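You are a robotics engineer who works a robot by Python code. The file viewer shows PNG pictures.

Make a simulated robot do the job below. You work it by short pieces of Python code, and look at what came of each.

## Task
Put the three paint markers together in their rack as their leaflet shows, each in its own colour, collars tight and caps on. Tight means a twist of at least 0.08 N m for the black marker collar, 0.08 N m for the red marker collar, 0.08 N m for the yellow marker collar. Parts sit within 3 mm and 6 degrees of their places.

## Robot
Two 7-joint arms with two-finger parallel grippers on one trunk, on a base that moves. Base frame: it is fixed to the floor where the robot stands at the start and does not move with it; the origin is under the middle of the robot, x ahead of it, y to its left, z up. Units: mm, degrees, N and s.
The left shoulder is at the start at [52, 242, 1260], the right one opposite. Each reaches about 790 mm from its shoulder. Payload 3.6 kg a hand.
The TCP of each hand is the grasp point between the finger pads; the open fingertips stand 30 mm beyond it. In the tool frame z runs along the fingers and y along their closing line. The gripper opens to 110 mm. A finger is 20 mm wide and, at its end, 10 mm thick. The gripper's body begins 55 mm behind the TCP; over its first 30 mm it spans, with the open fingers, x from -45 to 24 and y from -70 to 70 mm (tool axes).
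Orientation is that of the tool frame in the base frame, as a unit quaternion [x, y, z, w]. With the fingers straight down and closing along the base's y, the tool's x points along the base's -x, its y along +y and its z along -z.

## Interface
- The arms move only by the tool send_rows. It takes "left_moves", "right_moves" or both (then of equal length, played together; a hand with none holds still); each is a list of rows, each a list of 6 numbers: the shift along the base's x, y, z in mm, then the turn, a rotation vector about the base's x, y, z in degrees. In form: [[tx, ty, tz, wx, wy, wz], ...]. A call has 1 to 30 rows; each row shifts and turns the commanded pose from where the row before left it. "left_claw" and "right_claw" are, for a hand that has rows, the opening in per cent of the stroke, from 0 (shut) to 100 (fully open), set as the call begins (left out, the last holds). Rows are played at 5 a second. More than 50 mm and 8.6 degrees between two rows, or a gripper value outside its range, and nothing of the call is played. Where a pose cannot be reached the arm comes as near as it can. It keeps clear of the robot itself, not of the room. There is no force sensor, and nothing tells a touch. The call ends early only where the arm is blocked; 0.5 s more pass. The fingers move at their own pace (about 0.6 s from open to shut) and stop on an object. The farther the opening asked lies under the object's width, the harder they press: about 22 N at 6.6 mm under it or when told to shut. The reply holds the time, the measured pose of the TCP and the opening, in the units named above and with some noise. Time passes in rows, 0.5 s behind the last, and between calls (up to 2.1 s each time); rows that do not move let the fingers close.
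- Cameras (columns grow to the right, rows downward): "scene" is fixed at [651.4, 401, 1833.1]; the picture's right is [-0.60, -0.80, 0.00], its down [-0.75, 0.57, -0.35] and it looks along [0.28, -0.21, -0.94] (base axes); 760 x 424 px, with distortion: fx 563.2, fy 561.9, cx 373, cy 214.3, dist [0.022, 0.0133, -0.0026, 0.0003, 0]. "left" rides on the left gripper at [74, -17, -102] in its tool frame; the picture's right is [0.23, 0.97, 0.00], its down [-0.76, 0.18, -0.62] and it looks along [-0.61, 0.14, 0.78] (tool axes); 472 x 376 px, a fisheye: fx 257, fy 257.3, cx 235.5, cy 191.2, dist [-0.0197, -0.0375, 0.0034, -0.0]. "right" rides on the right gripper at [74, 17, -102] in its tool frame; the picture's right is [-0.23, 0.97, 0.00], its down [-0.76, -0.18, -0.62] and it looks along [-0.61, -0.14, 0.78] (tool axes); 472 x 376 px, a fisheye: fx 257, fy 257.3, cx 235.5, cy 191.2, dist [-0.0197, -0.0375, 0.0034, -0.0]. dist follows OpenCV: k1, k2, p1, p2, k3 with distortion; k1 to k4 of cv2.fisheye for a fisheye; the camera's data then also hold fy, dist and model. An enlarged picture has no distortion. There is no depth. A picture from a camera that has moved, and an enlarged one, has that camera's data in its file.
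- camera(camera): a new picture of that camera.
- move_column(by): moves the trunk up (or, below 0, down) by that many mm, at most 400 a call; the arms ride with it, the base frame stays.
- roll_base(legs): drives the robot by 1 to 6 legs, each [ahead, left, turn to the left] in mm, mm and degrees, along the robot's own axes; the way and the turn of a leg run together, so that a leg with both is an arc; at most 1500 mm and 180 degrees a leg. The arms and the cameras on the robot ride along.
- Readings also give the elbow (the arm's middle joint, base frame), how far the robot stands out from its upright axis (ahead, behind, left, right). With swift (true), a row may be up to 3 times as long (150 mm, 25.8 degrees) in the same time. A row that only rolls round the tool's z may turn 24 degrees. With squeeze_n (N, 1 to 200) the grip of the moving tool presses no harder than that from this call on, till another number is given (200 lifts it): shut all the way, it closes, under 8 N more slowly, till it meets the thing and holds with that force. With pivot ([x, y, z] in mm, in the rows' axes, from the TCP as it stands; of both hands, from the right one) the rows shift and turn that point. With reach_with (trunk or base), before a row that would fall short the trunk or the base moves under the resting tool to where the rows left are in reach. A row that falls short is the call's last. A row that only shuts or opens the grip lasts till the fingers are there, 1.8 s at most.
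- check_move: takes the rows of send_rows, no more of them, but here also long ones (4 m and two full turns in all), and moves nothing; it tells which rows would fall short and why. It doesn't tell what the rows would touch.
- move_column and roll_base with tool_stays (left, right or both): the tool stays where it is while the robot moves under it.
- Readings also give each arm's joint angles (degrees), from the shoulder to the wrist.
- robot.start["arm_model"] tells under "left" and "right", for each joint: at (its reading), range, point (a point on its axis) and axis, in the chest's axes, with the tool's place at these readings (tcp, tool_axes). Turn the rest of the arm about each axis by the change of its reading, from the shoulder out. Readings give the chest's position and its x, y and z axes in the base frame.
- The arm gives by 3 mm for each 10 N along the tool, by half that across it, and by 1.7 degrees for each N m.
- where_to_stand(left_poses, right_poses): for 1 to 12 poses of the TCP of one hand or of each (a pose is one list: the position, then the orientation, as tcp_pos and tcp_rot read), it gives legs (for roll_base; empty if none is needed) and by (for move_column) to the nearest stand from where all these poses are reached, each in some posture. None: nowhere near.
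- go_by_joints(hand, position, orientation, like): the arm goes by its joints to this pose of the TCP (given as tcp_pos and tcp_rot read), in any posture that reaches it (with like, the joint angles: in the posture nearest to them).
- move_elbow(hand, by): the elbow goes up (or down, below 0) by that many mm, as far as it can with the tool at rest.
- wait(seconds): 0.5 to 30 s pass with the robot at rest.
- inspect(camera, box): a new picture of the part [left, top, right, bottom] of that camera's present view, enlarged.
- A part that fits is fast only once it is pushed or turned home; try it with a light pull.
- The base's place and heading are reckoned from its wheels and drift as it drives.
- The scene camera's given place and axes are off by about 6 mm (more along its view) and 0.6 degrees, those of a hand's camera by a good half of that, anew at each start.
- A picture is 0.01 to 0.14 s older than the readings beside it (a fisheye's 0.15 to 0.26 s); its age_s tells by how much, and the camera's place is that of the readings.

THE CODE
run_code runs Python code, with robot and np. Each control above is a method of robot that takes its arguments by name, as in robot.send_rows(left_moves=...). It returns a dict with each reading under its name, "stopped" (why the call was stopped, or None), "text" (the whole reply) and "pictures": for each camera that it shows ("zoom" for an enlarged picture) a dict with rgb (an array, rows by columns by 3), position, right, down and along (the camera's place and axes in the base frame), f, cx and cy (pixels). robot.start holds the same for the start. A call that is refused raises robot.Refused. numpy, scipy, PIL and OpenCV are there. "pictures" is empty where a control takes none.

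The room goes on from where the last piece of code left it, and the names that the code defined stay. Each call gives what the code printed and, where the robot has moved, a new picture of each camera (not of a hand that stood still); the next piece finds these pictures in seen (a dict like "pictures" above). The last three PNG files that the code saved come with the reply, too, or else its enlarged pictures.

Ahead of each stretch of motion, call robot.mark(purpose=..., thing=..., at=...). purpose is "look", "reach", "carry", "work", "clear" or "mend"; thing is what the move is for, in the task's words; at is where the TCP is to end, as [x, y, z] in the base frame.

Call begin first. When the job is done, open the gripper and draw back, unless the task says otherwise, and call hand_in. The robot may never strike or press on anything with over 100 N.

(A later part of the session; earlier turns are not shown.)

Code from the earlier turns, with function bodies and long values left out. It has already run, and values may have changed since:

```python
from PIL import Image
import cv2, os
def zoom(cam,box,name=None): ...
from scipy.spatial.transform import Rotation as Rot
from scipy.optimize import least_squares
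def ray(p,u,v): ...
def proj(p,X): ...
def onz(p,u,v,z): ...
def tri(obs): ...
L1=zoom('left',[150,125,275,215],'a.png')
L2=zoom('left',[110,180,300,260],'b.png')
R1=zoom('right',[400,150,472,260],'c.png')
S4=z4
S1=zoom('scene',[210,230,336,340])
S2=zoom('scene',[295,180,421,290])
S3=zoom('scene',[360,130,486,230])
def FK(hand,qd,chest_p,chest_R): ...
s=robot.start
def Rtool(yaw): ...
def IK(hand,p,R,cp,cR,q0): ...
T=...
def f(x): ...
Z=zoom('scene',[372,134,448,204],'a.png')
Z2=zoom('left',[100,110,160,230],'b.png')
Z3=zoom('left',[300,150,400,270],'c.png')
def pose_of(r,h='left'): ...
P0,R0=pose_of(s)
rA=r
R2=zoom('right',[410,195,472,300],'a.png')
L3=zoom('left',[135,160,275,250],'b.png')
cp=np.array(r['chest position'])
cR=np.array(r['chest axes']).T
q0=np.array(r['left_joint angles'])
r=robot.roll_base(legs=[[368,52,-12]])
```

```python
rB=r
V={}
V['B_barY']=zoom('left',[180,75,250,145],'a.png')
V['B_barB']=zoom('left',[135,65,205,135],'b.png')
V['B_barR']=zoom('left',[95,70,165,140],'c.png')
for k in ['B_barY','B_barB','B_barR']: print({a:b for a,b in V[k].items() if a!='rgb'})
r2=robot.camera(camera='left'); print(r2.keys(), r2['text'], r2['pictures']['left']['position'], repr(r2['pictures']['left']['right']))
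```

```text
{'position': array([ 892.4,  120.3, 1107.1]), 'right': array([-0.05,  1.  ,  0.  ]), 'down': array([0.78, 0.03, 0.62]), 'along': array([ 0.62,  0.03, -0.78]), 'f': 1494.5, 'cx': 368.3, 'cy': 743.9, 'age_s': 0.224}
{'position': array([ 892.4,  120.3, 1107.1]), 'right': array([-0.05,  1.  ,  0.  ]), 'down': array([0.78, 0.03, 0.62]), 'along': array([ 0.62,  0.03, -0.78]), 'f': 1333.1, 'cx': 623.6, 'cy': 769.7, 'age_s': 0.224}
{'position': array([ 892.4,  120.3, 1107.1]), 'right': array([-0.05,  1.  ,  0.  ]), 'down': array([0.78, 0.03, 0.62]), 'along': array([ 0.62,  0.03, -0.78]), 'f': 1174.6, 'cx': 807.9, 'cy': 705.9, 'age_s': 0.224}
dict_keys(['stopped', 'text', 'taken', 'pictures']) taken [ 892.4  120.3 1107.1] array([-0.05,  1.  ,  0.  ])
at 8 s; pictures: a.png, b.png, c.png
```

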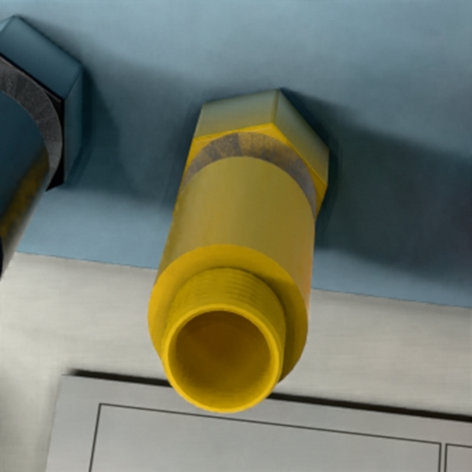

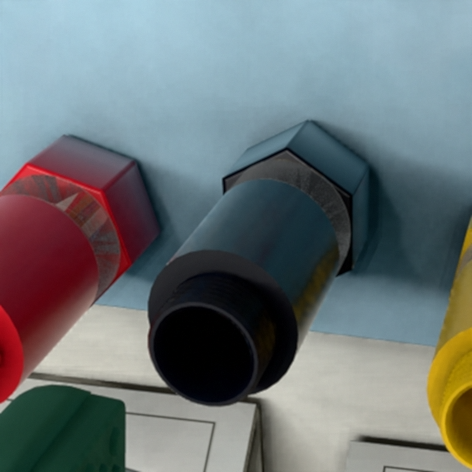

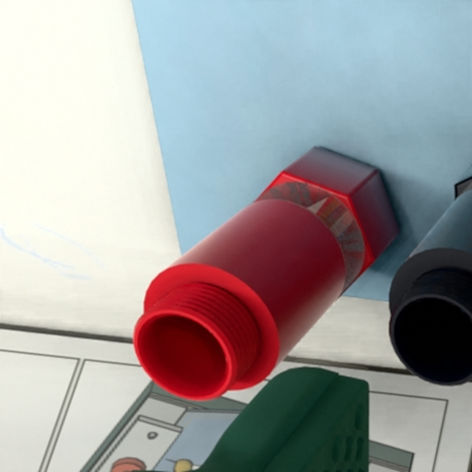

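```python
V['B_nib']=zoom('left',[120,5,210,75],'a.png')
V['B_ring']=zoom('left',[235,15,320,85],'b.png')
V['B_valve']=zoom('left',[325,40,405,110],'c.png')
```

```text
at 8 s; pictures: a.png, b.png, c.png
```

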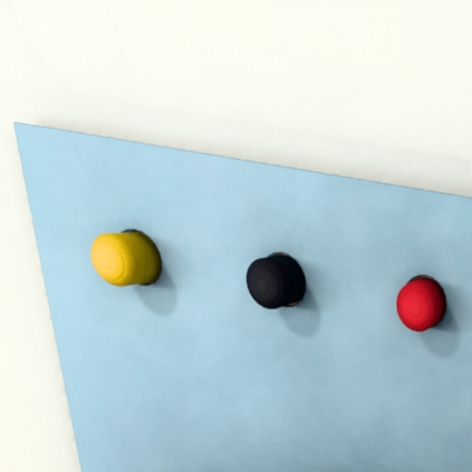

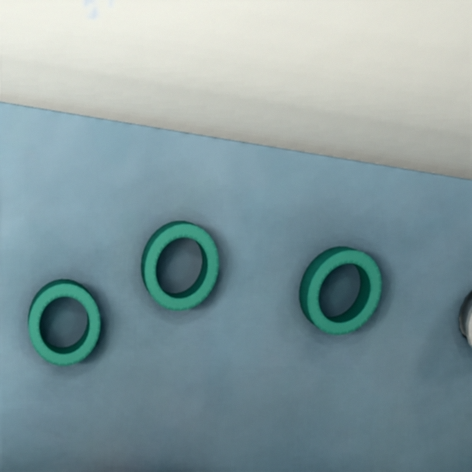

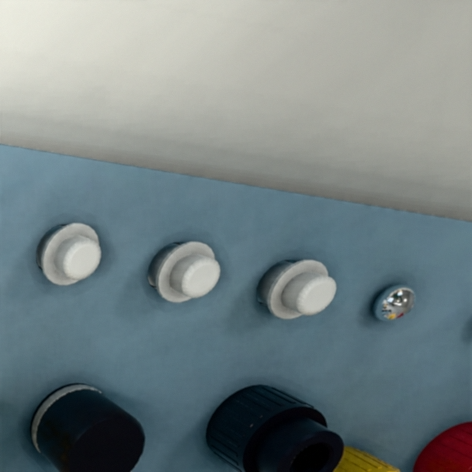

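```python
V['B_cap']=zoom('left',[250,70,370,140],'a.png')
V['B_col']=zoom('left',[370,75,450,155],'b.png')
V['B_rack']=zoom('left',[350,0,420,40],'c.png')
```

```text
at 8 s; pictures: a.png, b.png, c.png
```

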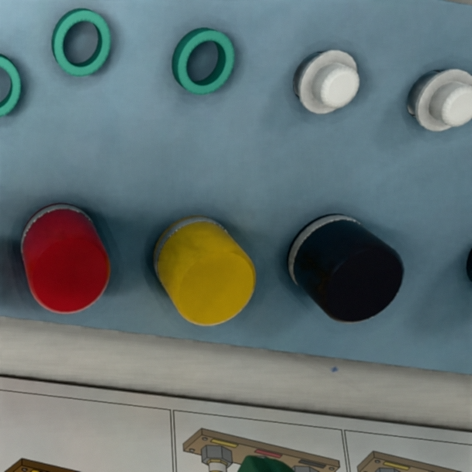

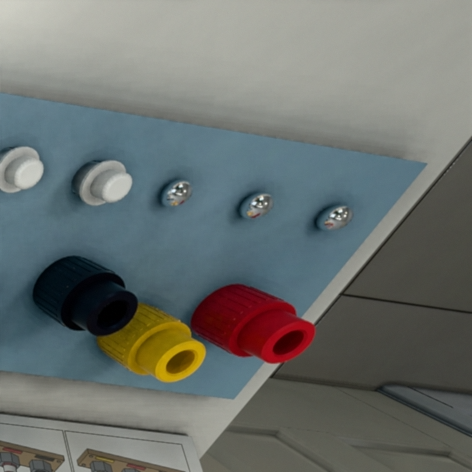

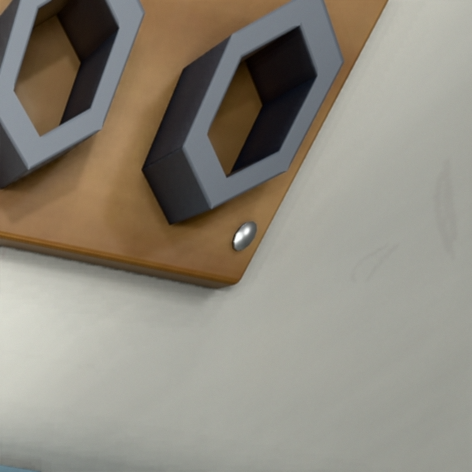

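```python
from scipy.ndimage import map_coordinates, gaussian_filter
def prep(p,sig=1.0):
    key='_g%.1f'%sig
    if key not in p:
        im=p['rgb'].astype(np.float32)
        im=255*(im/255.)**0.75
        p[key]=gaussian_filter(im,(sig,sig,0))
    return p[key]
def edge_search(p,uv,nrm,w,sig=1.0):
    im=prep(p,sig); t=np.arange(-w-1,w+1.01,0.5)
    pts_=uv[:,None,:]+nrm[:,None,:]*t[None,:,None]
    prof=np.stack([map_coordinates(im[...,c],[pts_[...,1],pts_[...,0]],order=1,mode='nearest') for c in range(3)],-1)
    g=np.linalg.norm(prof[:,2:]-prof[:,:-2],axis=-1); tt=t[1:-1]
    gw=g*np.exp(-0.5*(tt/(1.2*w))**2)
    i=np.clip(np.argmax(gw,1),1,len(tt)-2); ar=np.arange(len(uv))
    a,b,c=g[ar,i-1],g[ar,i],g[ar,i+1]; den=a-2*b+c
    off=np.where(den<-1e-6,0.5*(a-c)/np.minimum(den,-1e-6),0); off=np.clip(off,-1,1)
    H,W=im.shape[:2]
    ok=(b>=a)&(b>=c)&(uv[:,0]>2)&(uv[:,0]<W-3)&(uv[:,1]>2)&(uv[:,1]<H-3)
    return uv+nrm*(tt[i]+off*0.5)[:,None], b*ok
def circ(c,r,th): return np.stack([c[0]+r*np.cos(th),c[1]+r*np.sin(th),np.full(len(th),c[2])],1)
def fitcircle(p,u,v,z,r0,ws=(5,3,2),arc=(0,360),fixr=False,gmin=2.0):
    c=onz(p,u,v,z); x=np.array([c[0],c[1],r0]); th=np.radians(np.linspace(arc[0],arc[1],90,endpoint=False))
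    for w in ws:
        uv=proj(p,circ([x[0],x[1],z],x[2],th)); tg=proj(p,circ([x[0],x[1],z],x[2],th+1e-3))-uv
        nr=np.stack([tg[:,1],-tg[:,0]],1); nr/=np.linalg.norm(nr,axis=1)[:,None]
        e,g=edge_search(p,uv,nr,w); wt=np.sqrt(np.clip(g,0,12)/12)*(g>gmin)
        def f(y): return np.r_[wt*np.sum((proj(p,circ([y[0],y[1],z],y[2],th))-e)*nr,1),(y[2]-r0)*(100 if fixr else 0.3)]
        so=least_squares(f,x,loss='soft_l1',f_scale=0.5); x=so.x
    C=np.array([x[0],x[1],z])
    return dict(uv=proj(p,C)[0],C=C,r=x[2],res=float(np.median(np.abs(so.fun[:-1][wt>0]))) if (wt>0).any() else 9,n=int((wt>0).sum()),poly=proj(p,circ(C,x[2],np.linspace(0,6.2832,60))))
def draw(p,polys,scale=2,pts=(),crop=None):
    im=cv2.resize(p['rgb'],None,fx=scale,fy=scale,interpolation=cv2.INTER_CUBIC).copy()
    for pl in polys:
        cv2.polylines(im,[np.round(((np.array(pl)+0.5)*scale-0.5)*16).astype(np.int32)],False,(255,0,255),1,cv2.LINE_AA,4)
    for q_ in pts:
        cv2.drawMarker(im,tuple(np.round((np.array(q_)+0.5)*scale-0.5).astype(int).tolist()),(0,255,255),cv2.MARKER_CROSS,9,1)
    return im
def montage(ims,name,cols=3,size=None):
    h=max(i.shape[0] for i in ims); w=max(i.shape[1] for i in ims); rows=(len(ims)+cols-1)//cols
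    M=np.zeros((rows*h,cols*w,3),np.uint8)
    for k,i in enumerate(ims): M[(k//cols)*h:(k//cols)*h+i.shape[0],(k%cols)*w:(k%cols)*w+i.shape[1]]=i
    Image.fromarray(M).save(name)
V['B_rack2']=zoom('left',[265,0,345,6],'a.png')
V['B_rack3']=zoom('left',[300,0,400,6],'b.png')
V['B_col2']=zoom('left',[395,75,450,125],'c.png')
for k,o in dict(barY=[(Z,262,218),(V['B_barY'],222,357)],barB=[(Z,405,156),(V['B_barB'],203,354)],barR=[(Z,517,57),(V['B_barR'],185,355)],ring1=[(L1,140,405),(R1,128,280),(V['B_ring'],344,291)],v1=[(L1,319,464),(R1,292,277),(V['B_valve'],316,295)]).items(): print(k,tri(o))
```

```text
barY (array([991.63, 103.45, 873.07]), [5.67, 5.67])
barB (array([971.09,  62.16, 899.85]), [5.8, 5.8])
barR (array([947.96,  49.43, 973.83]), [1.27, 1.27])
ring1 (array([927.14, 208.56, 797.36]), [2.68, 1.58, 2.04])
v1 (array([937.79, 334.76, 810.15]), [2.67, 1.61, 2.14])
at 8 s; pictures: a.png, b.png, c.png
```

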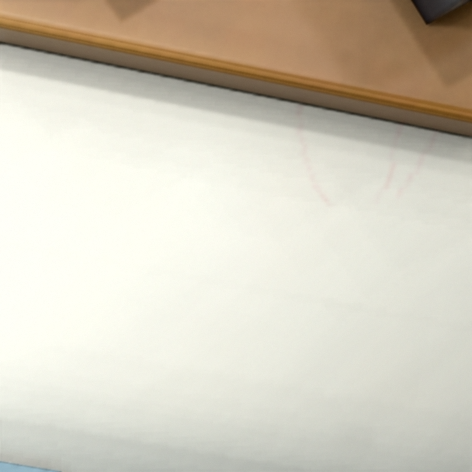

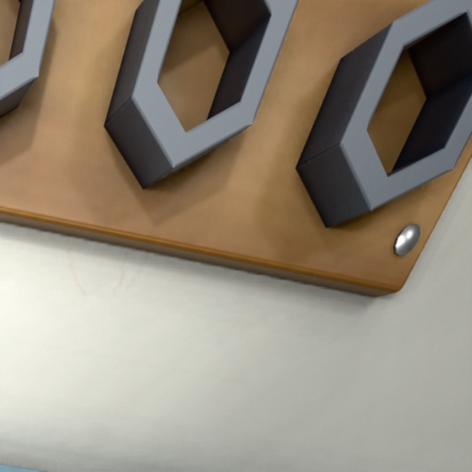

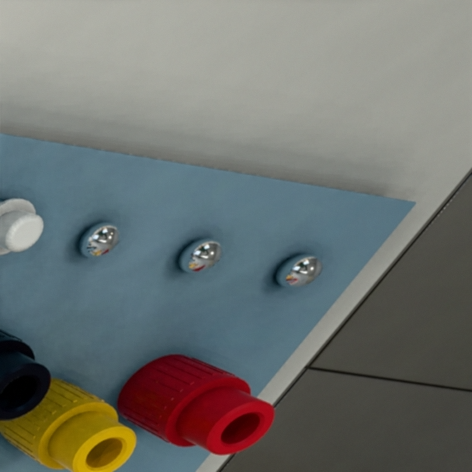

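```python
V['B_rack4']=zoom('left',[190,0,420,6],'a.png')
OBS=[]  # (feature, picture, pose key, u, v)
ovl={}
def addc(name,p,key,u,v,z,r0,**kw):
    f=fitcircle(p,u,v,z,r0,**kw); OBS.append([name,p,key,*f['uv']]); ovl.setdefault(id(p),[p,[]])[1].append(f['poly'])
    print(name,key,np.round(f['uv'],1),'r %.2f res %.2f n %d'%(f['r'],f['res'],f['n'])); return f
def addp(name,p,key,u,v): OBS.append([name,p,key,u,v])
addc('barY',V['B_barY'],'B',222,357,868,8.3); addc('barB',V['B_barB'],'B',203,354,868,8.3); addc('barR',V['B_barR'],'B',185,355,868,8.3)
addc('barY',Z,'S',262,217,868,8.3); addc('barB',Z,'S',405,155,868,8.3); addc('barR',Z,'S',517,57,868,8.3)
for n_,a,b,c in [('ring1',(344,291),(416,244),(140,405)),('ring2',(182,266),(486,202),(76,390)),('ring3',(64,323),(513,149),(31,397))]:
    addc(n_,V['B_ring'],'B',*a,796,9,ws=(3,2,1.5)); addc(n_,S2,'S',*b,796,9,ws=(2,1.5)); addc(n_,L1,'L0',*c,796,9,ws=(2,1.5))
for n_,a,b in [('capR',(68,274),(403,85)),('capY',(213,284),(316,142)),('capB',(361,283),(235,208))]:
    addc(n_,V['B_cap'],'B',*a,822,14,ws=(4,2,1.5)); addc(n_,S2,'S',*b,822,14,ws=(3,2,1.5))
for n_,a,b in [('colR',(288,341),(268,200)),('colY',(180,361),(333,123)),('colB',(113,312),(440,102))]:
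    addc(n_,V['B_col'],'B',*a,828,6.3,ws=(3,2,1.5)); addc(n_,S1,'S',*b,828,6.3,ws=(3,2,1.5))
L=list(ovl.values())
montage([draw(p,pl,1.3) for p,pl in L if p['rgb'].shape[1]==472],'b.png',cols=3)
montage([draw(p,pl,1.5) for p,pl in L if p['rgb'].shape[1]!=472],'c.png',cols=1)
```

```text
barY B [220.3 360.4] r 8.87 res 0.29 n 47
barB B [203.5 355. ] r 9.03 res 0.08 n 55
barR B [182.3 356. ] r 9.02 res 0.12 n 52
barY S [262.  215.7] r 8.26 res 0.10 n 76
barB S [405.6 153.2] r 8.59 res 0.27 n 70
barR S [517.3  54.8] r 8.52 res 0.17 n 66
ring1 B [343.6 292.7] r 9.20 res 0.10 n 71
ring1 S [415.4 243.7] r 9.26 res 0.11 n 74
ring1 L0 [138.9 406.6] r 8.05 res 0.27 n 48
ring2 B [180.9 267.7] r 9.21 res 0.17 n 67
ring2 S [485.5 200.7] r 9.21 res 0.14 n 64
ring2 L0 [ 75.4 391.3] r 8.07 res 0.24 n 50
ring3 B [ 63.8 325. ] r 9.26 res 0.13 n 64
ring3 S [512.3 148.3] r 9.26 res 0.13 n 75
ring3 L0 [ 31.4 398.6] r 8.71 res 0.24 n 37
capR B [ 67.9 272.2] r 14.44 res 0.17 n 31
capR S [402.6  84.8] r 13.30 res 0.17 n 61
capY B [213.5 285. ] r 14.54 res 0.09 n 28
capY S [315.8 141.5] r 13.40 res 0.13 n 66
capB B [361.4 283.8] r 14.24 res 0.21 n 36
capB S [233.3 207.6] r 13.28 res 0.18 n 61
colR B [287.7 342.4] r 6.20 res 0.12 n 70
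colR S [266.5 202.2] r 6.63 res 0.15 n 47
colY B [179.8 361.6] r 6.26 res 0.10 n 63
colY S [334.  125.3] r 6.46 res 0.18 n 62
colB B [111.8 313.6] r 6.23 res 0.15 n 58
colB S [439.2 102.8] r 7.15 res 0.06 n 82
at 8 s; pictures: a.png, b.png, c.png
```

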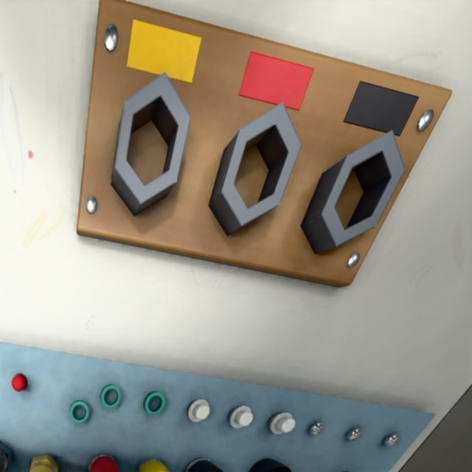

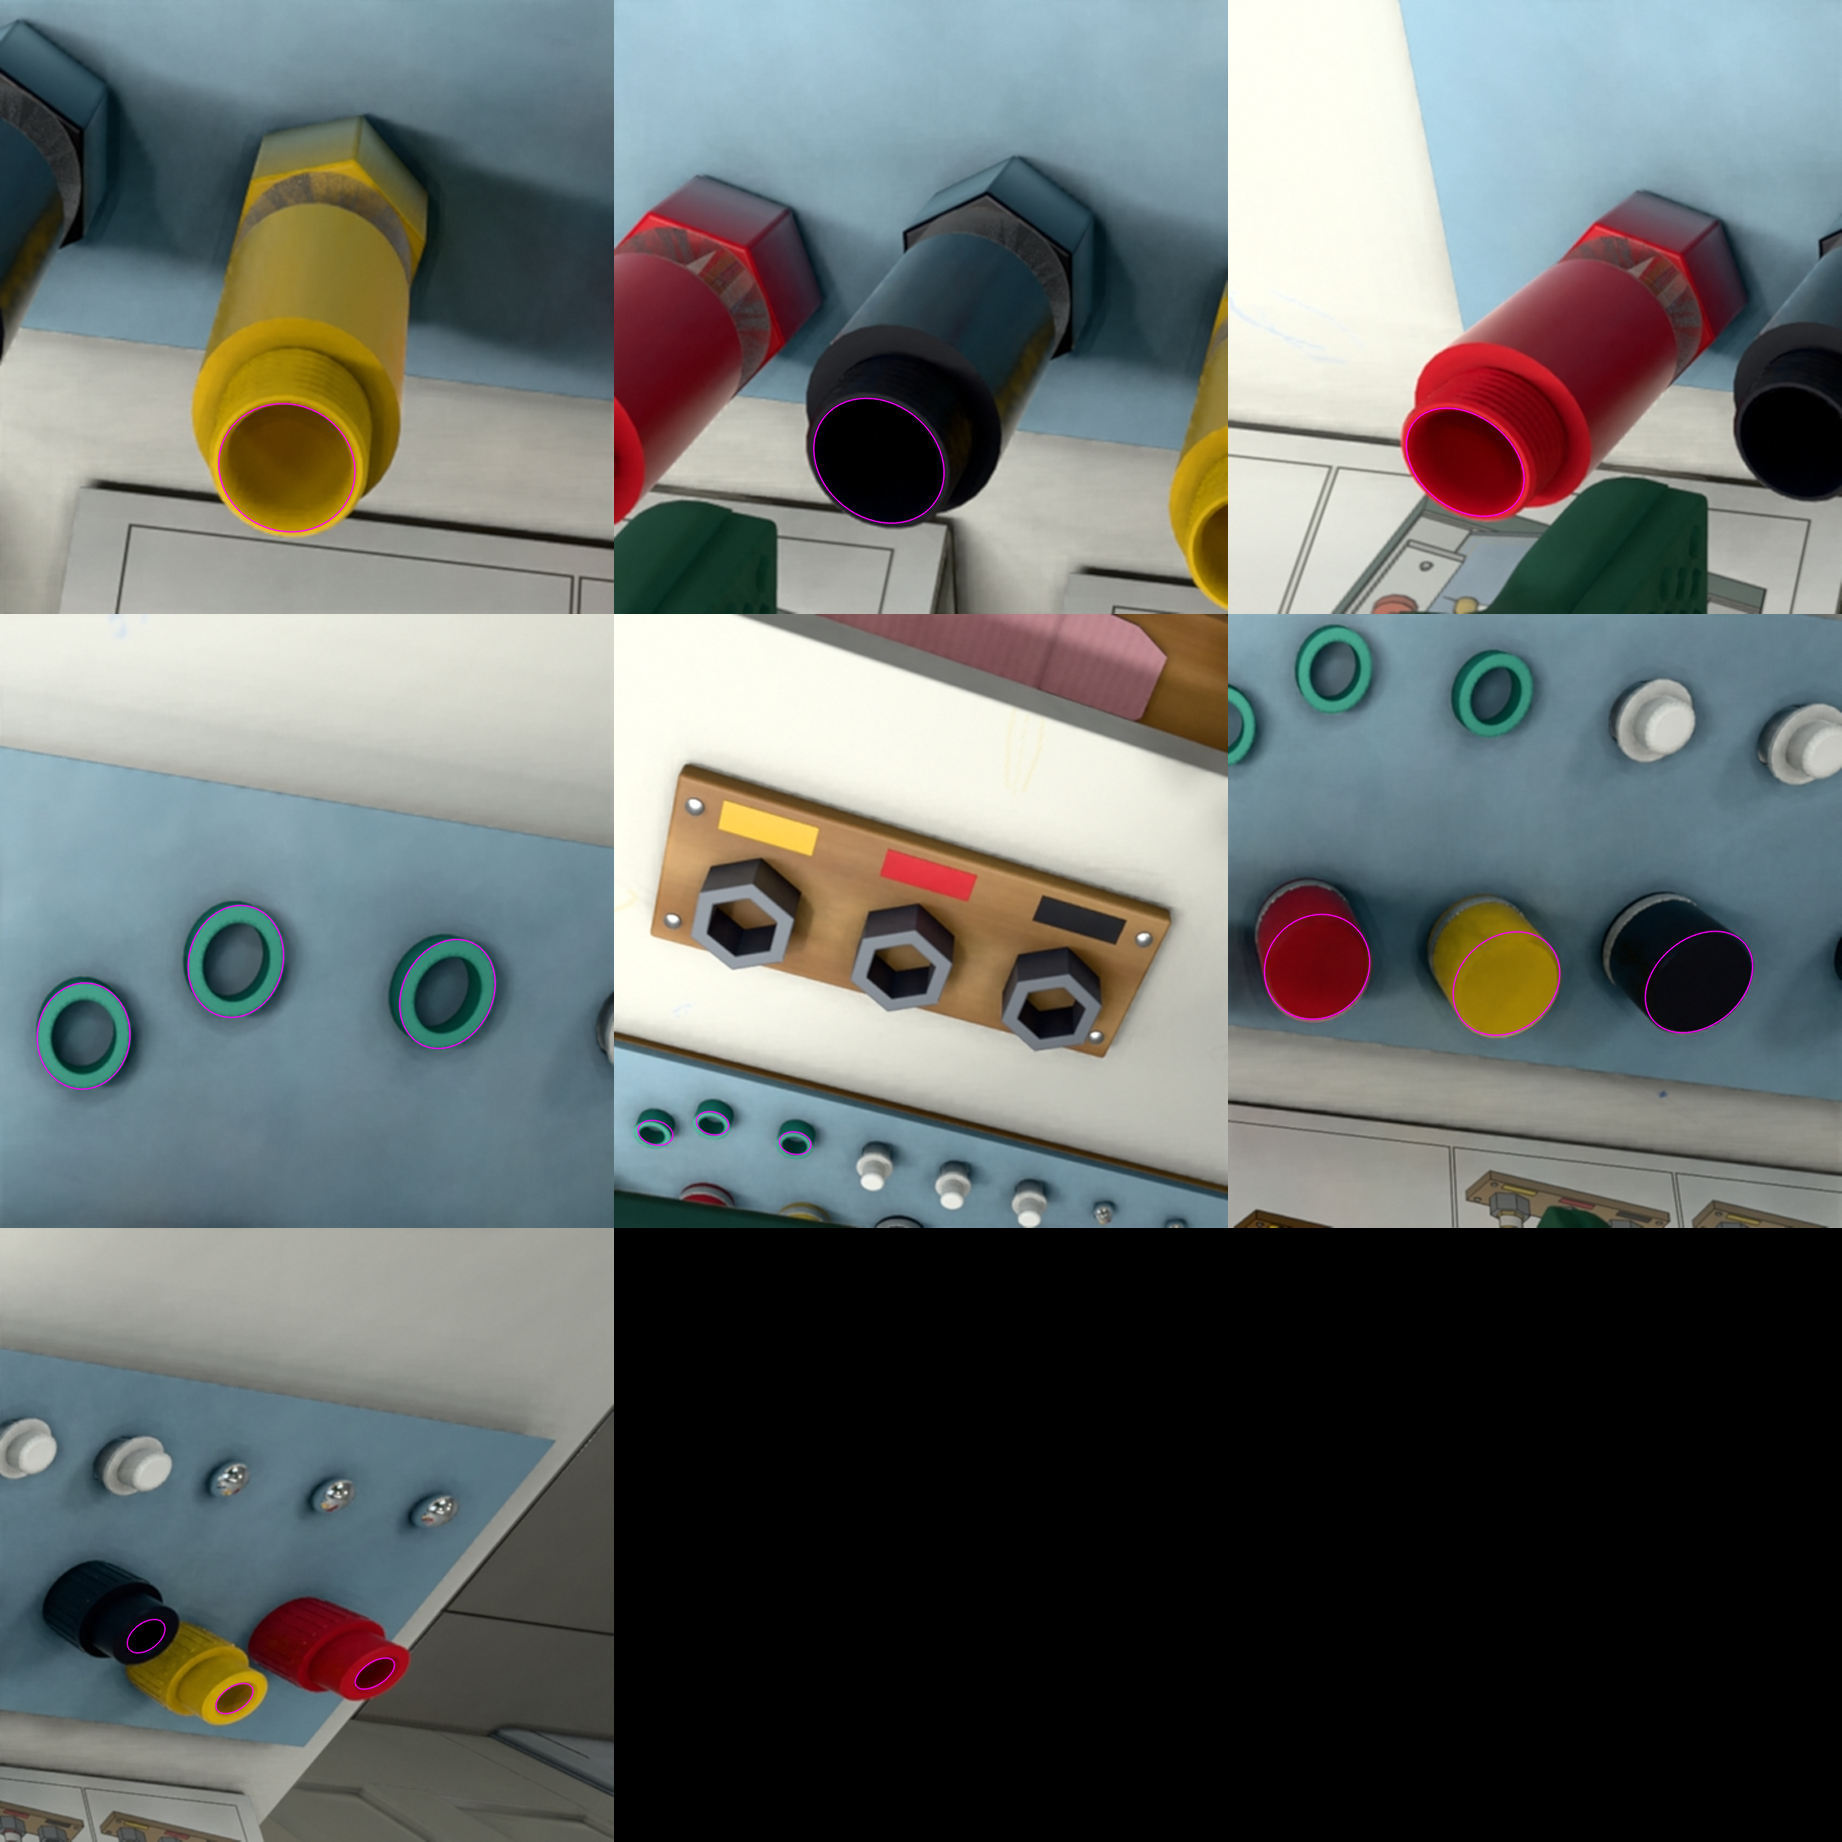

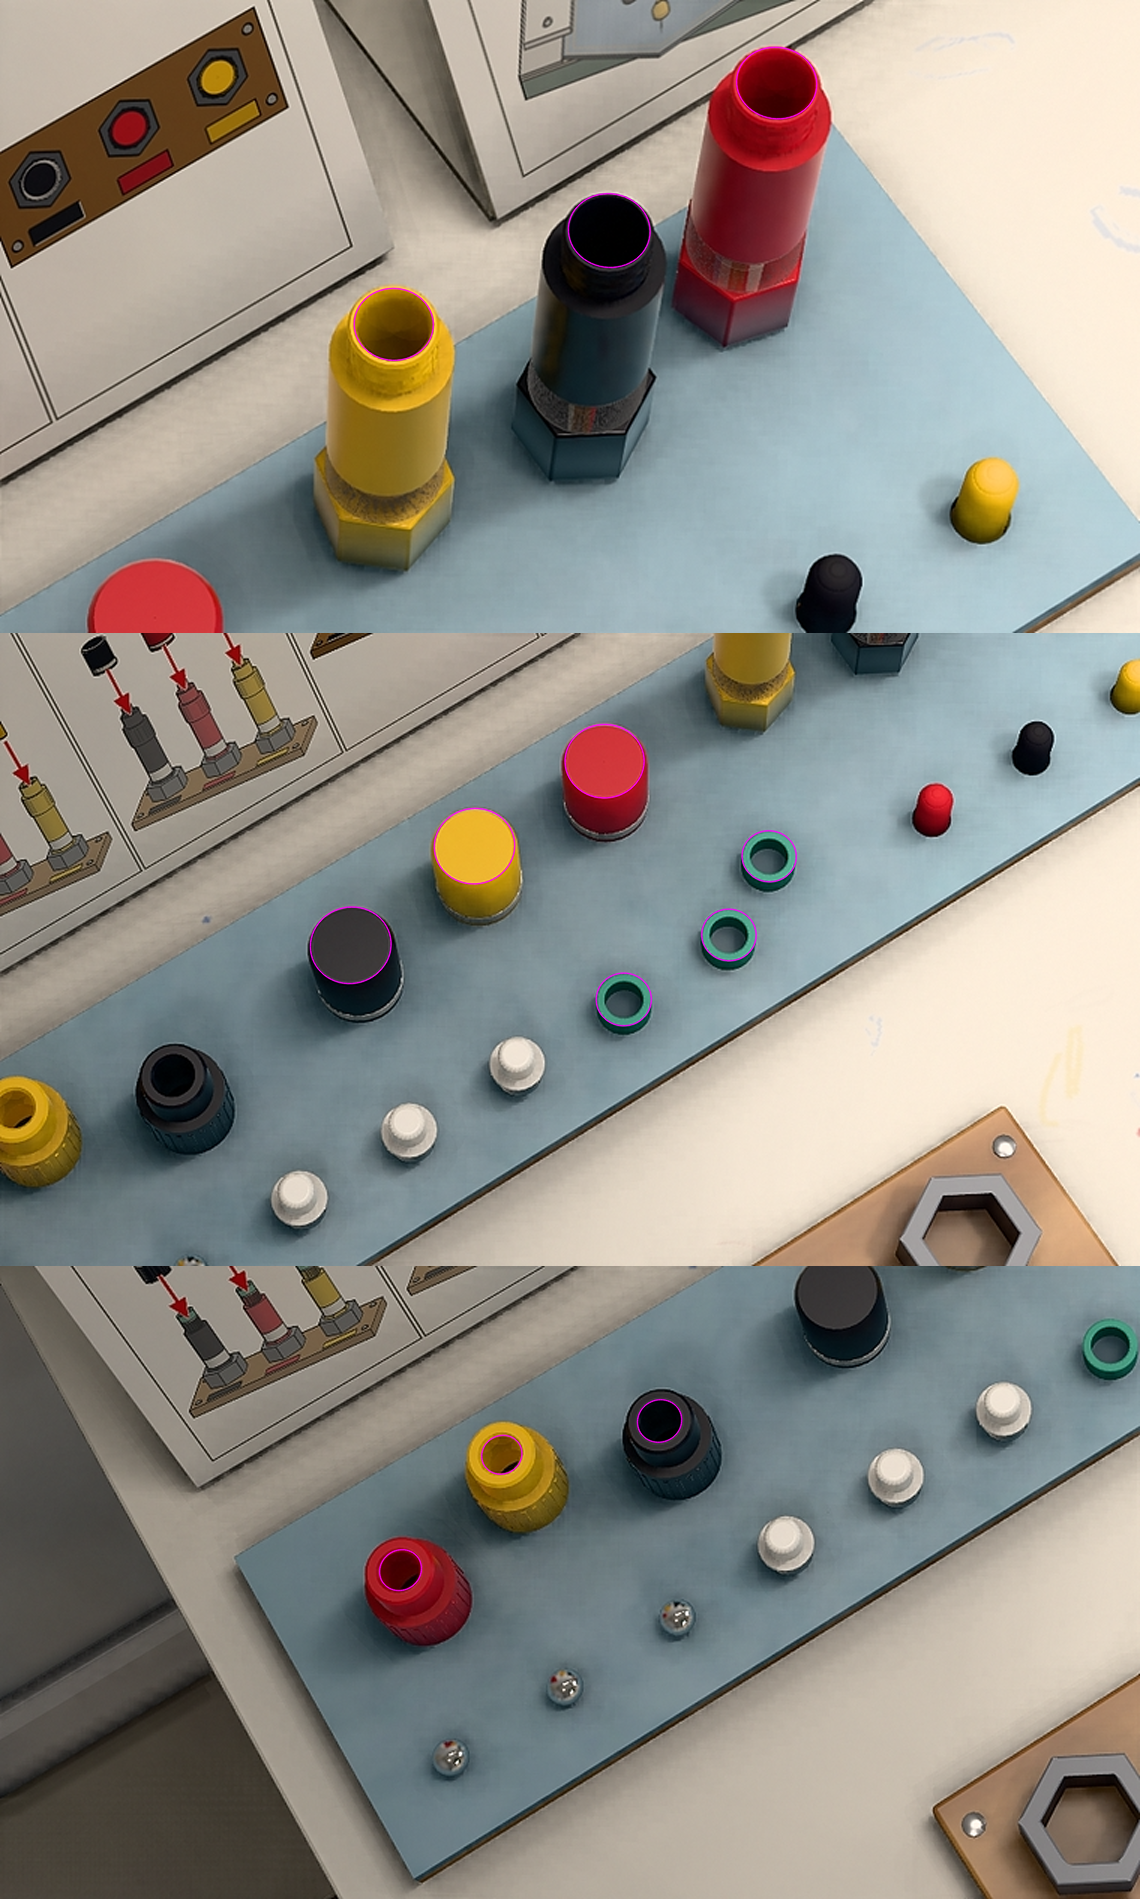

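```python
def fitshape(p,fn,x0,sig,ws=(5,3,2),gmin=2.0):
    # fn(x)->(points Nx3, tangents Nx3)
    x=np.array(x0,float); x0=x.copy(); sig=np.array(sig,float)
    for w in ws:
        X,Tn=fn(x); uv=proj(p,X); tg=proj(p,X+1e-2*Tn)-uv
        nr=np.stack([tg[:,1],-tg[:,0]],1); nr/=np.linalg.norm(nr,axis=1)[:,None]
        e,g=edge_search(p,uv,nr,w); wt=np.sqrt(np.clip(g,0,12)/12)*(g>gmin)
        def f(y): return np.r_[wt*np.sum((proj(p,fn(y)[0])-e)*nr,1),(y-x0)/sig]
        so=least_squares(f,x,loss='soft_l1',f_scale=0.5); x=so.x
    n_=len(wt)
    return x,float(np.median(np.abs(so.fun[:n_][wt>0]))) if (wt>0).any() else 9,int((wt>0).sum())
def hexv(c,af,ang): return circ(c,af/np.sqrt(3),np.radians(ang+60*np.arange(7)))
def hexpts(c,af,ang,n=8,sides=range(6)):
    v=hexv(c,af,ang); t=np.linspace(0.15,0.85,n)[:,None]
    return np.vstack([v[i]*(1-t)+v[i+1]*t for i in sides]),np.vstack([np.tile(v[i+1]-v[i],(n,1))/10 for i in sides])
def fitsock(p,u,v,z,ang=-5,ws=(6,4,2,1.5),afo=43,afi=31):
    c=onz(p,u,v,z)
    def fn(x):
        a=hexpts([x[0],x[1],z],x[3],x[2]); b=hexpts([x[0],x[1],z],x[4],x[2]); return np.vstack([a[0],b[0]]),np.vstack([a[1],b[1]])
    x,res,n_=fitshape(p,fn,[c[0],c[1],ang,afo,afi],[10,10,10,5,5],ws)
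    C=np.array([x[0],x[1],z])
    return dict(uv=proj(p,C)[0],x=x,res=res,n=n_,polys=[proj(p,hexv(C,x[3],x[2])),proj(p,hexv(C,x[4],x[2]))])
OBS=[o for o in OBS if not (o[2]=='L0')]
ovl={}
for n_,lst in dict(sockY=[(S4,'S',497,99),(L1,'L0',98.5,240),(R1,'R0',148.5,189),(L3,'L1',93,260),(R2,'R1',238,147),(V['B_rack4'],'B',152,138)],
   sockR=[(S4,'S',373,179),(L1,'L0',221,274),(R1,'R0',248,178),(L3,'L1',229,294),(R2,'R1',350,137),(V['B_rack4'],'B',262,166)],
   sockB=[(S4,'S',246,262),(L1,'L0',336,305),(R1,'R0',350,166),(L3,'L1',355,325),(V['B_rack4'],'B',361,189)]).items():
    for p,key,u,v in lst:
        f=fitsock(p,u,v,811,ws=(4,3,2,1.5)); OBS.append([n_,p,key,*f['uv']]); ovl.setdefault(id(p),[p,[]])[1].extend(f['polys'])
        print(n_,key,np.round(f['uv'],1),f['x'],round(f['res'],2),f['n'])
L=list(ovl.values())
montage([draw(p,pl,1)[:380,:620] for p,pl in L],'b.png',cols=3)
```

```text
sockY S [498.1  98.6] [781.54 175.06  -4.65  39.19  27.89] 0.11 76
sockY L0 [ 98. 241.] [796.18 169.99  -3.97  40.48  27.49] 0.08 76
sockY R0 [149.2 188.7] [790.96 169.63  -4.58  40.12  27.01] 0.09 85
sockY L1 [ 92.1 261.4] [795.71 169.09  -4.    40.83  27.53] 0.1 67
sockY R1 [238.4 147.6] [789.22 171.16  -4.2   40.15  26.87] 0.12 71
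sockY B [151.2 143. ] [792.01 168.02  -4.74  39.68  27.38] 0.07 76
sockR S [373.3 179.9] [786.67 244.97  -4.3   39.17  28.02] 0.12 84
sockR L0 [220.4 274.8] [801.36 240.48  -4.03  40.53  27.5 ] 0.1 75
sockR R0 [247.1 177.8] [796.13 239.23  -4.4   40.06  26.92] 0.1 82
sockR L1 [228.3 293.6] [800.59 239.91  -4.1   40.8   27.45] 0.11 69
sockR R1 [349.4 137.9] [793.95 240.59  -4.16  40.17  26.92] 0.1 75
sockR B [259.8 168.4] [797.9  237.67  -4.47  39.64  27.25] 0.11 78
sockB S [245.1 263.2] [791.86 314.9   -4.4   39.1   28.13] 0.12 76
sockB L0 [336.  306.8] [806.49 310.91  -4.15  40.46  27.47] 0.08 76
sockB R0 [348.1 166.5] [801.14 308.91  -4.56  40.4   26.86] 0.11 88
sockB L1 [355.5 323.7] [805.43 310.64  -3.82  40.67  27.32] 0.09 71
sockB B [361.6 191.9] [803.74 307.29  -4.73  39.74  27.05] 0.11 71
at 8 s; pictures: b.png
```

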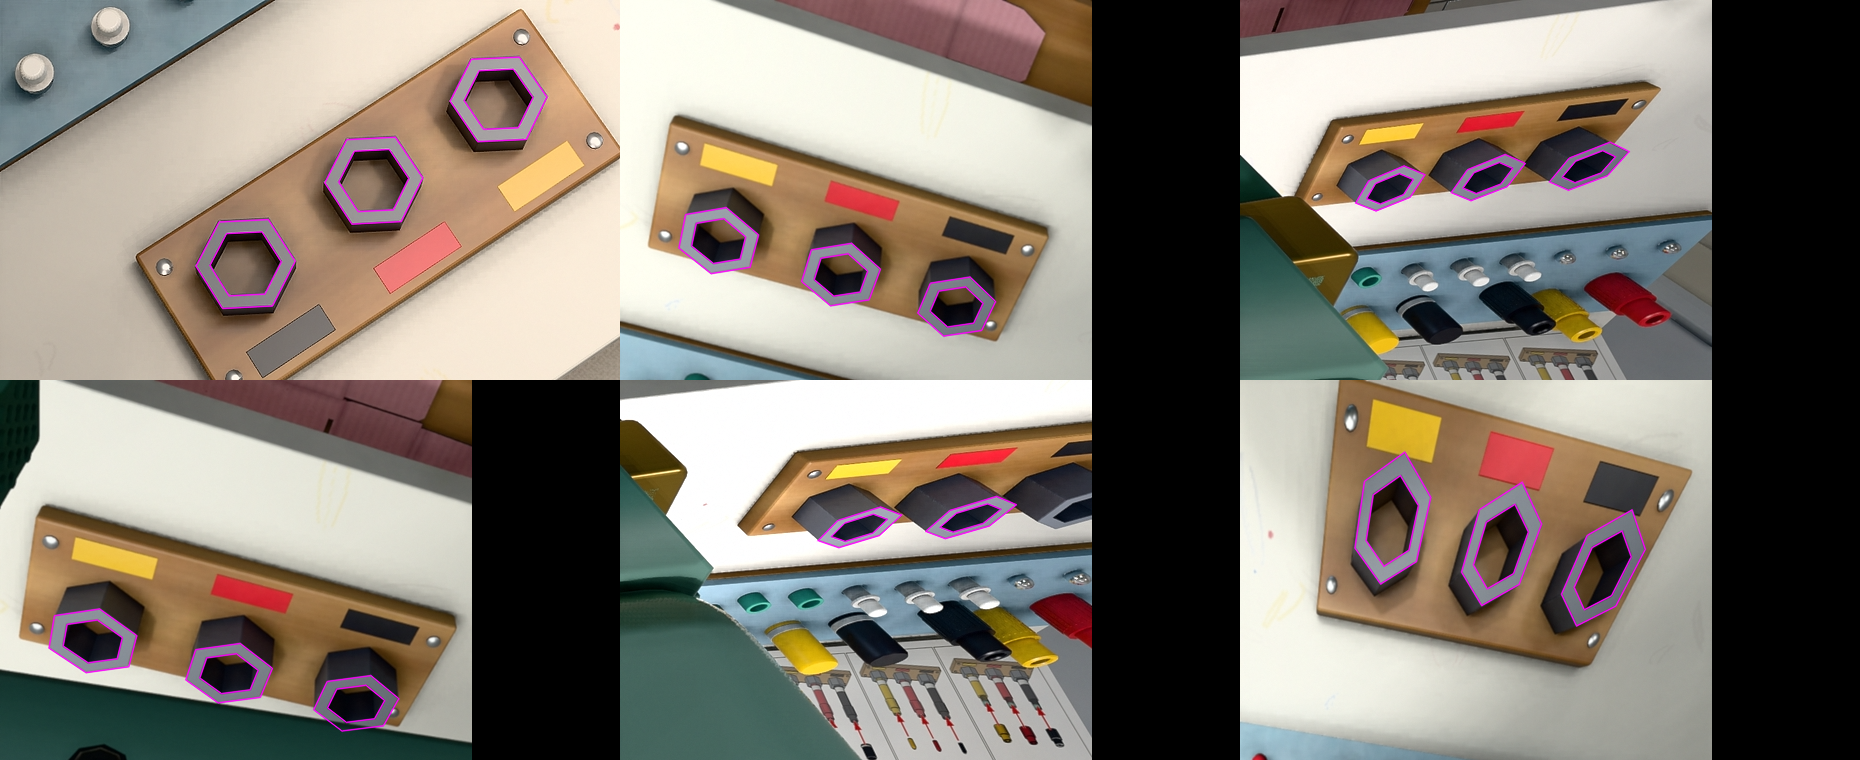

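```python
for o in OBS:
    if len(o)==5: o.append(0.7)
def addp(name,p,key,u,v,sg=1.5): OBS.append([name,p,key,u,v,sg])
for n_,lst in dict(
 sc_yf=[(S4,'S',521,37),(L1,'L0',45,236),(R1,'R0',76,197),(L3,'L1',36,248),(R2,'R1',148,147),(V['B_rack4'],'B',91.5,204.5)],
 sc_yn=[(S4,'S',594,141),(L1,'L0',62,148),(R1,'R0',108,139),(L3,'L1',50,162),(R2,'R1',194,94),(V['B_rack4'],'B',111,38)],
 sc_bf=[(S4,'S',164,267),(L1,'L0',371,325),(V['B_rack3'],'B',407,240)],
 sc_bn=[(S4,'S',234,379),(L1,'L0',407,250),(R1,'R0',399,104),(L3,'L1',433,261),(V['B_rack4'],'B',425,121)],
 ball1=[(S1,'S',300.5,328),(L2,'L0',420,269),(R1,'R0',430,247),(V['B_col2'],'B',299,271)],
 ball2=[(S1,'S',376,281),(L2,'L0',385.5,260),(R1,'R0',377,253),(V['B_col2'],'B',200,256),(R2,'R1',459,199)],
 ball3=[(S1,'S',451.5,235),(L2,'L0',351,251.5),(R1,'R0',325,257),(V['B_col2'],'B',99,240),(R2,'R1',402,202),(L1,'L0',376,461)],
 valve1=[(S1,'S',524,180),(L1,'L0',319,464),(R1,'R0',292,277),(V['B_valve'],'B',316,295),(R2,'R1',369,224)],
 valve2=[(S1,'S',597,134.5),(L1,'L0',259,450),(R1,'R0',240,282),(V['B_valve'],'B',201,277),(R2,'R1',313,229)],
 valve3=[(S1,'S',669,90),(L1,'L0',198,436),(R1,'R0',189,286),(V['B_valve'],'B',82,260),(R2,'R1',256,233)],
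 ring1=[(L1,'L0',139,406),(R1,'R0',128,280),(R2,'R1',190,224)],ring2=[(L1,'L0',75.5,391)],ring3=[(L1,'L0',31,398),(R2,'R1',139,227)],
 colR=[(R1,'R0',415,319)],colY=[(R1,'R0',347,335),(R2,'R1',419,281)],colB=[(R1,'R0',300,328),(R2,'R1',373,275)],
 capB=[(R1,'R0',207,334),(R2,'R1',268,280)],capY=[(R2,'R1',200,288)],
 nibY=[(V['B_nib'],'B',106,260),(Z,'S',661,316)],nibB=[(V['B_nib'],'B',264,282),(Z,'S',556,381)],nibR=[(V['B_nib'],'B',417,305),(S3,'S',375,328),(Z2,'L0',268,374)],
 trayNR=[(V['B_nib'],'B',14,122),(S3,'S',598,271)],trayNL=[(V['B_col2'],'B',416,202),(S1,'S',279,408)],
 ).items():
    for p,key,u,v in lst: addp(n_,p,key,u,v)
def camR(p): 
    M=np.stack([p['right'],p['down'],p['along']],1); U,_,Vt=np.linalg.svd(M); return U@Vt
MOUNT=[]
def note_mount(r):
    if 'left' in r['pictures']:
        P,R=pose_of(r); p=r['pictures']['left']; MOUNT.append((R.T@(p['position']-P),R.T@camR(p)))
for r_ in (s,rA,rB): note_mount(r_)
def mount(): return np.mean([m[0] for m in MOUNT],0), Rot.from_matrix([m[1] for m in MOUNT]).mean().as_matrix()
print([m[0] for m in MOUNT])
TIPS=[(Z2,(311,80),(10,-55,30)),(Z2,(310,187),(-10,-55,30)),(Z3,(106,62),(10,55,30)),(Z3,(63,140),(-10,55,30))]
CAL={}
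def camof(key): return 'S' if key=='S' else ('Rm' if key in('R0','R1') or key.startswith('RR') else 'Lm')
def corr(p,key=None,cal=None,cam=None):
    cal=cal or CAL; cam=cam or camof(key or 'x')
    R=camR(p); pos=np.array(p['position'],float)
    if key in cal and key!='S':
        c=cal[key]; pos=pos+c[:3]; R=Rot.from_rotvec(np.radians(c[3:])).as_matrix()@R
    c=cal[cam]; pos=pos+R@c[:3]; R=R@Rot.from_rotvec(np.radians(c[3:])).as_matrix()
    if key in('L0','L1','R0','R1'):
        c=cal['drift']; Rz=Rot.from_euler('z',c[2],degrees=True).as_matrix(); piv=np.array([367,14,0.])
        pos=piv+Rz@(pos-piv)+[c[0],c[1],0]; R=Rz@R
    q=dict(p); q.update(position=pos,right=R[:,0],down=R[:,1],along=R[:,2]); return q
MAP={}
GROUPS=[['sockY','sockR','sockB'],['barY','barR','barB'],['ring1','ring2','ring3'],['capY','capR','capB'],['colY','colR','colB'],['ball1','ball2','ball3'],['valve1','valve2','valve3'],['nibY','nibR','nibB'],['trayNR','trayNL'],['sc_yf','sc_yn','sc_bf','sc_bn']]
EXTRA=[]
PSIG=[0.4,0.4,0.4,0.08,0.08,0.08]
def BA(verbose=True):
    names=sorted({o[0] for o in OBS}); keys=sorted({o[2] for o in OBS}-{'S'})
    blocks={'S':[6,6,8,.6,.6,.6],'Lm':[3,3,4,.35,.35,.35],'Rm':[3,3,4,.35,.35,.35],'drift':[6,6,.6]}
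    for k in keys: blocks[k]=PSIG if k not in('L0','L1','R0','R1') else [1,1,1,.15,.15,.15]
    x0=[];idx={}
    for k,sg in blocks.items(): idx[k]=slice(len(x0),len(x0)+len(sg)); x0+=list(CAL.get(k,np.zeros(len(sg))))
    npar=len(x0); sgs=np.concatenate([np.array(v,float) for v in blocks.values()])
    for n_ in names:
        ob=[o for o in OBS if o[0]==n_]
        if n_ not in MAP: MAP[n_]=tri([(o[1],o[3],o[4]) for o in ob])[0] if len(ob)>2 else onz(ob[0][1],ob[0][3],ob[0][4],830)
        idx[n_]=slice(len(x0),len(x0)+3); x0+=list(MAP[n_])
    mp,mR=mount()
    def f(x):
        cal={k:x[idx[k]] for k in blocks}; res=[x[:npar]/sgs]; cache={}
        for n_,p,key,u,v,sg in OBS:
            if key not in cache: cache[key]=corr(p,key,cal)
            c=cache[key]; dd=x[idx[n_]]-c['position']; zc=dd@c['along']
            xx,yy=(u-p['cx'])/p['f'],(v-p['cy'])/p['f']
            sg2=sg*np.sqrt(1+xx*xx+yy*yy)
            res.append([((dd@c['right'])/zc-xx)*p['f']/sg2,((dd@c['down'])/zc-yy)*p['f']/sg2])
        for p,uv,X in TIPS:
            c=corr(dict(p,position=mp,right=mR[:,0],down=mR[:,1],along=mR[:,2]),None,cal,'Lm'); res.append((proj(c,X)[0]-uv)/3.0)
        for g in GROUPS:
            zs=np.array([x[idx[n_]][2] for n_ in g if n_ in idx])
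            if len(zs)>1: res.append((zs-zs.mean())/0.1)
        for ex in EXTRA: res.append(ex({n_:x[idx[n_]] for n_ in names},cal))
        return np.concatenate(res)
    so=least_squares(f,np.array(x0),loss='soft_l1',f_scale=1.5,x_scale='jac',max_nfev=40)
    x=so.x; cov=np.linalg.pinv(so.jac.T@so.jac); sd=np.sqrt(np.diag(cov))
    for k in blocks: CAL[k]=x[idx[k]].copy()
    for n_ in names: MAP[n_]=x[idx[n_]].copy()
    rr=so.fun[npar:npar+2*len(OBS)].reshape(-1,2)
    print('rms',np.sqrt((rr**2).mean()))
    for o,e in zip(OBS,rr):
        if np.linalg.norm(e)>2.5: print('  big',o[0],o[2],e)
    if verbose:
        for k in blocks: print(k,CAL[k],sd[idx[k]] if k in('Lm','S') else '')
        for n_ in names: print(n_,MAP[n_],sd[idx[n_]])
import time; t0=time.time(); BA(); print(time.time()-t0)
```

```text
[array([  73.66,  -17.26, -102.35])]
rms 1.6792518707623432
  big barY S [-7.82  0.31]
  big barR S [ 2.61 -3.08]
  big ring3 R1 [-18.57   4.94]
  big nibR L0 [-1.39  2.5 ]
  big trayNR S [-3.6  -2.01]
  big trayNL B [10.76 -2.28]
S [-3.3  -6.18  4.26  0.17  0.21  0.15] [4.63 4.82 4.99 0.26 0.25 0.21]
Lm [-1.63 -1.78  1.39  0.27  0.46 -0.01] [0.61 0.54 0.73 0.16 0.19 0.17]
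Rm [-2.73  0.09  0.79  0.01  0.11 -0.06] 
drift [-3.32  0.28 -0.42] 
B [ 0.09 -0.07 -0.08  0.03  0.01  0.03] 
L0 [-0.58  0.15  0.15 -0.14 -0.02 -0.05] 
L1 [ 0.41  0.15 -0.35  0.04 -0.01 -0.02] 
R0 [-0.12  0.24  0.08  0.03  0.01  0.08] 
R1 [ 0.09 -0.57 -0.12 -0.02 -0.01 -0.05] 
ball1 [943.84 459.19 791.64] [1.7  2.35 2.33]
ball2 [940.79 417.16 791.64] [1.56 2.08 2.33]
ball3 [937.42 375.1  791.64] [1.44 1.82 2.33]
barB [982.85  51.31 875.93] [1.63 1.21 3.63]
barR [988.41   0.36 875.93] [1.76 1.88 3.63]
barY [993.99 101.43 875.94] [1.8  0.72 3.63]
capB [986.44 271.95 823.12] [1.25 1.23 2.08]
capR [987.46 166.19 823.11] [1.17 0.78 2.09]
capY [989.55 218.98 823.12] [1.22 0.98 2.09]
colB [983.42 343.89 830.22] [1.36 1.57 2.05]
colR [992.73 437.   830.25] [1.63 2.12 2.06]
colY [1005.02  390.51  830.23] [1.54 1.85 2.05]
nibB [910.69  39.99 811.27] [1.01 1.18 2.99]
nibR [913.74  81.82 811.26] [0.98 0.93 2.99]
nibY [907.74  -2.12 811.27] [1.05 1.44 2.99]
ring1 [924.5  206.88 795.64] [0.99 0.93 2.22]
ring2 [921.2  164.78 795.64] [0.94 0.79 2.22]
ring3 [935.17 136.53 795.64] [0.96 0.75 2.23]
sc_bf [824.83 337.78 787.63] [1.33 1.66 2.25]
sc_bn [764.59 342.42 787.63] [1.48 1.72 2.25]
sc_yf [809.11 135.44 787.63] [1.11 1.03 2.25]
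sc_yn [749.01 140.33 787.64] [1.26 1.15 2.25]
sockB [800.38 308.54 808.93] [1.24 1.46 2.11]
sockR [795.   238.41 808.93] [1.12 1.18 2.11]
sockY [789.59 168.29 808.93] [1.06 1.01 2.1 ]
trayNL [916.99 488.46 796.12] [2.46 2.69 7.39]
trayNR [879.58 -24.5  796.1 ] [1.13 3.65 7.39]
valve1 [933.73 332.4  808.76] [1.31 1.61 2.17]
valve2 [930.57 290.54 808.76] [1.2  1.37 2.17]
valve3 [927.63 248.66 808.75] [1.12 1.17 2.17]
22.21635866165161
at 8 s; pictures: none, as the robot has not moved
```

```python
OBS=[o for o in OBS if not (o[0]=='ring3' and o[2]=='R1')]
for n_ in ['trayNL','trayNR']:
    print(n_,[onz(corr(o[1],o[2]),o[3],o[4],785) for o in OBS if o[0]==n_])
for n_ in ['barY','barB','barR']:
    for z in (860,875,890): print(n_,z,[onz(corr(o[1],o[2]),o[3],o[4],z) for o in OBS if o[0]==n_])
for n_ in ['nibY','nibB','nibR']:
    for z in (800,811): print(n_,z,[onz(corr(o[1],o[2]),o[3],o[4],z) for o in OBS if o[0]==n_])
print(Z['f'],Z['cx'],Z['cy'],S3['f'],S3['cx'],S3['cy'])
print(rA['pictures'].keys(), rB['pictures'].keys())
```

```text
trayNL [array([920.3 , 492.84, 785.  ]), array([919.06, 488.6 , 785.  ])]
trayNR [array([879.36, -30.02, 785.  ]), array([879.15, -30.09, 785.  ])]
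barY 860 [array([1001.06,  100.49,  860.  ]), array([998.58,  95.04, 860.  ])]
barY 875 [array([994.38, 101.6 , 875.  ]), array([993.34,  99.74, 875.  ])]
barY 890 [array([987.7 , 102.71, 890.  ]), array([988.1 , 104.44, 890.  ])]
barB 860 [array([989.2 ,  46.81, 860.  ]), array([988.13,  45.24, 860.  ])]
barB 875 [array([983.24,  51.21, 875.  ]), array([983.05,  50.71, 875.  ])]
barB 890 [array([977.29,  55.6 , 890.  ]), array([977.97,  56.17, 890.  ])]
barR 860 [array([995.21,  -8.11, 860.  ]), array([993.65,  -5.32, 860.  ])]
barR 875 [array([988.89,  -0.34, 875.  ]), array([988.49,   0.93, 875.  ])]
barR 890 [array([982.57,   7.42, 890.  ]), array([983.32,   7.18, 890.  ])]
nibY 800 [array([908.35,  -6.99, 800.  ]), array([910.52,  -6.37, 800.  ])]
nibY 811 [array([907.77,  -2.46, 811.  ]), array([907.84,  -2.05, 811.  ])]
nibB 800 [array([911.23,  36.8 , 800.  ]), array([913.73,  36.2 , 800.  ])]
nibB 811 [array([910.54,  39.75, 811.  ]), array([911.02,  40.08, 811.  ])]
nibR 800 [array([914.51,  80.37, 800.  ]), array([917.39,  77.79, 800.  ]), array([920.96,  79.71, 800.  ])]
nibR 811 [array([913.7 ,  81.75, 811.  ]), array([914.63,  81.22, 811.  ]), array([909.98,  83.15, 811.  ])]
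3386.9 157.5 483.1 2370.8 169.6 355.2
dict_keys([]) dict_keys([])
at 8 s; pictures: none, as the robot has not moved
```

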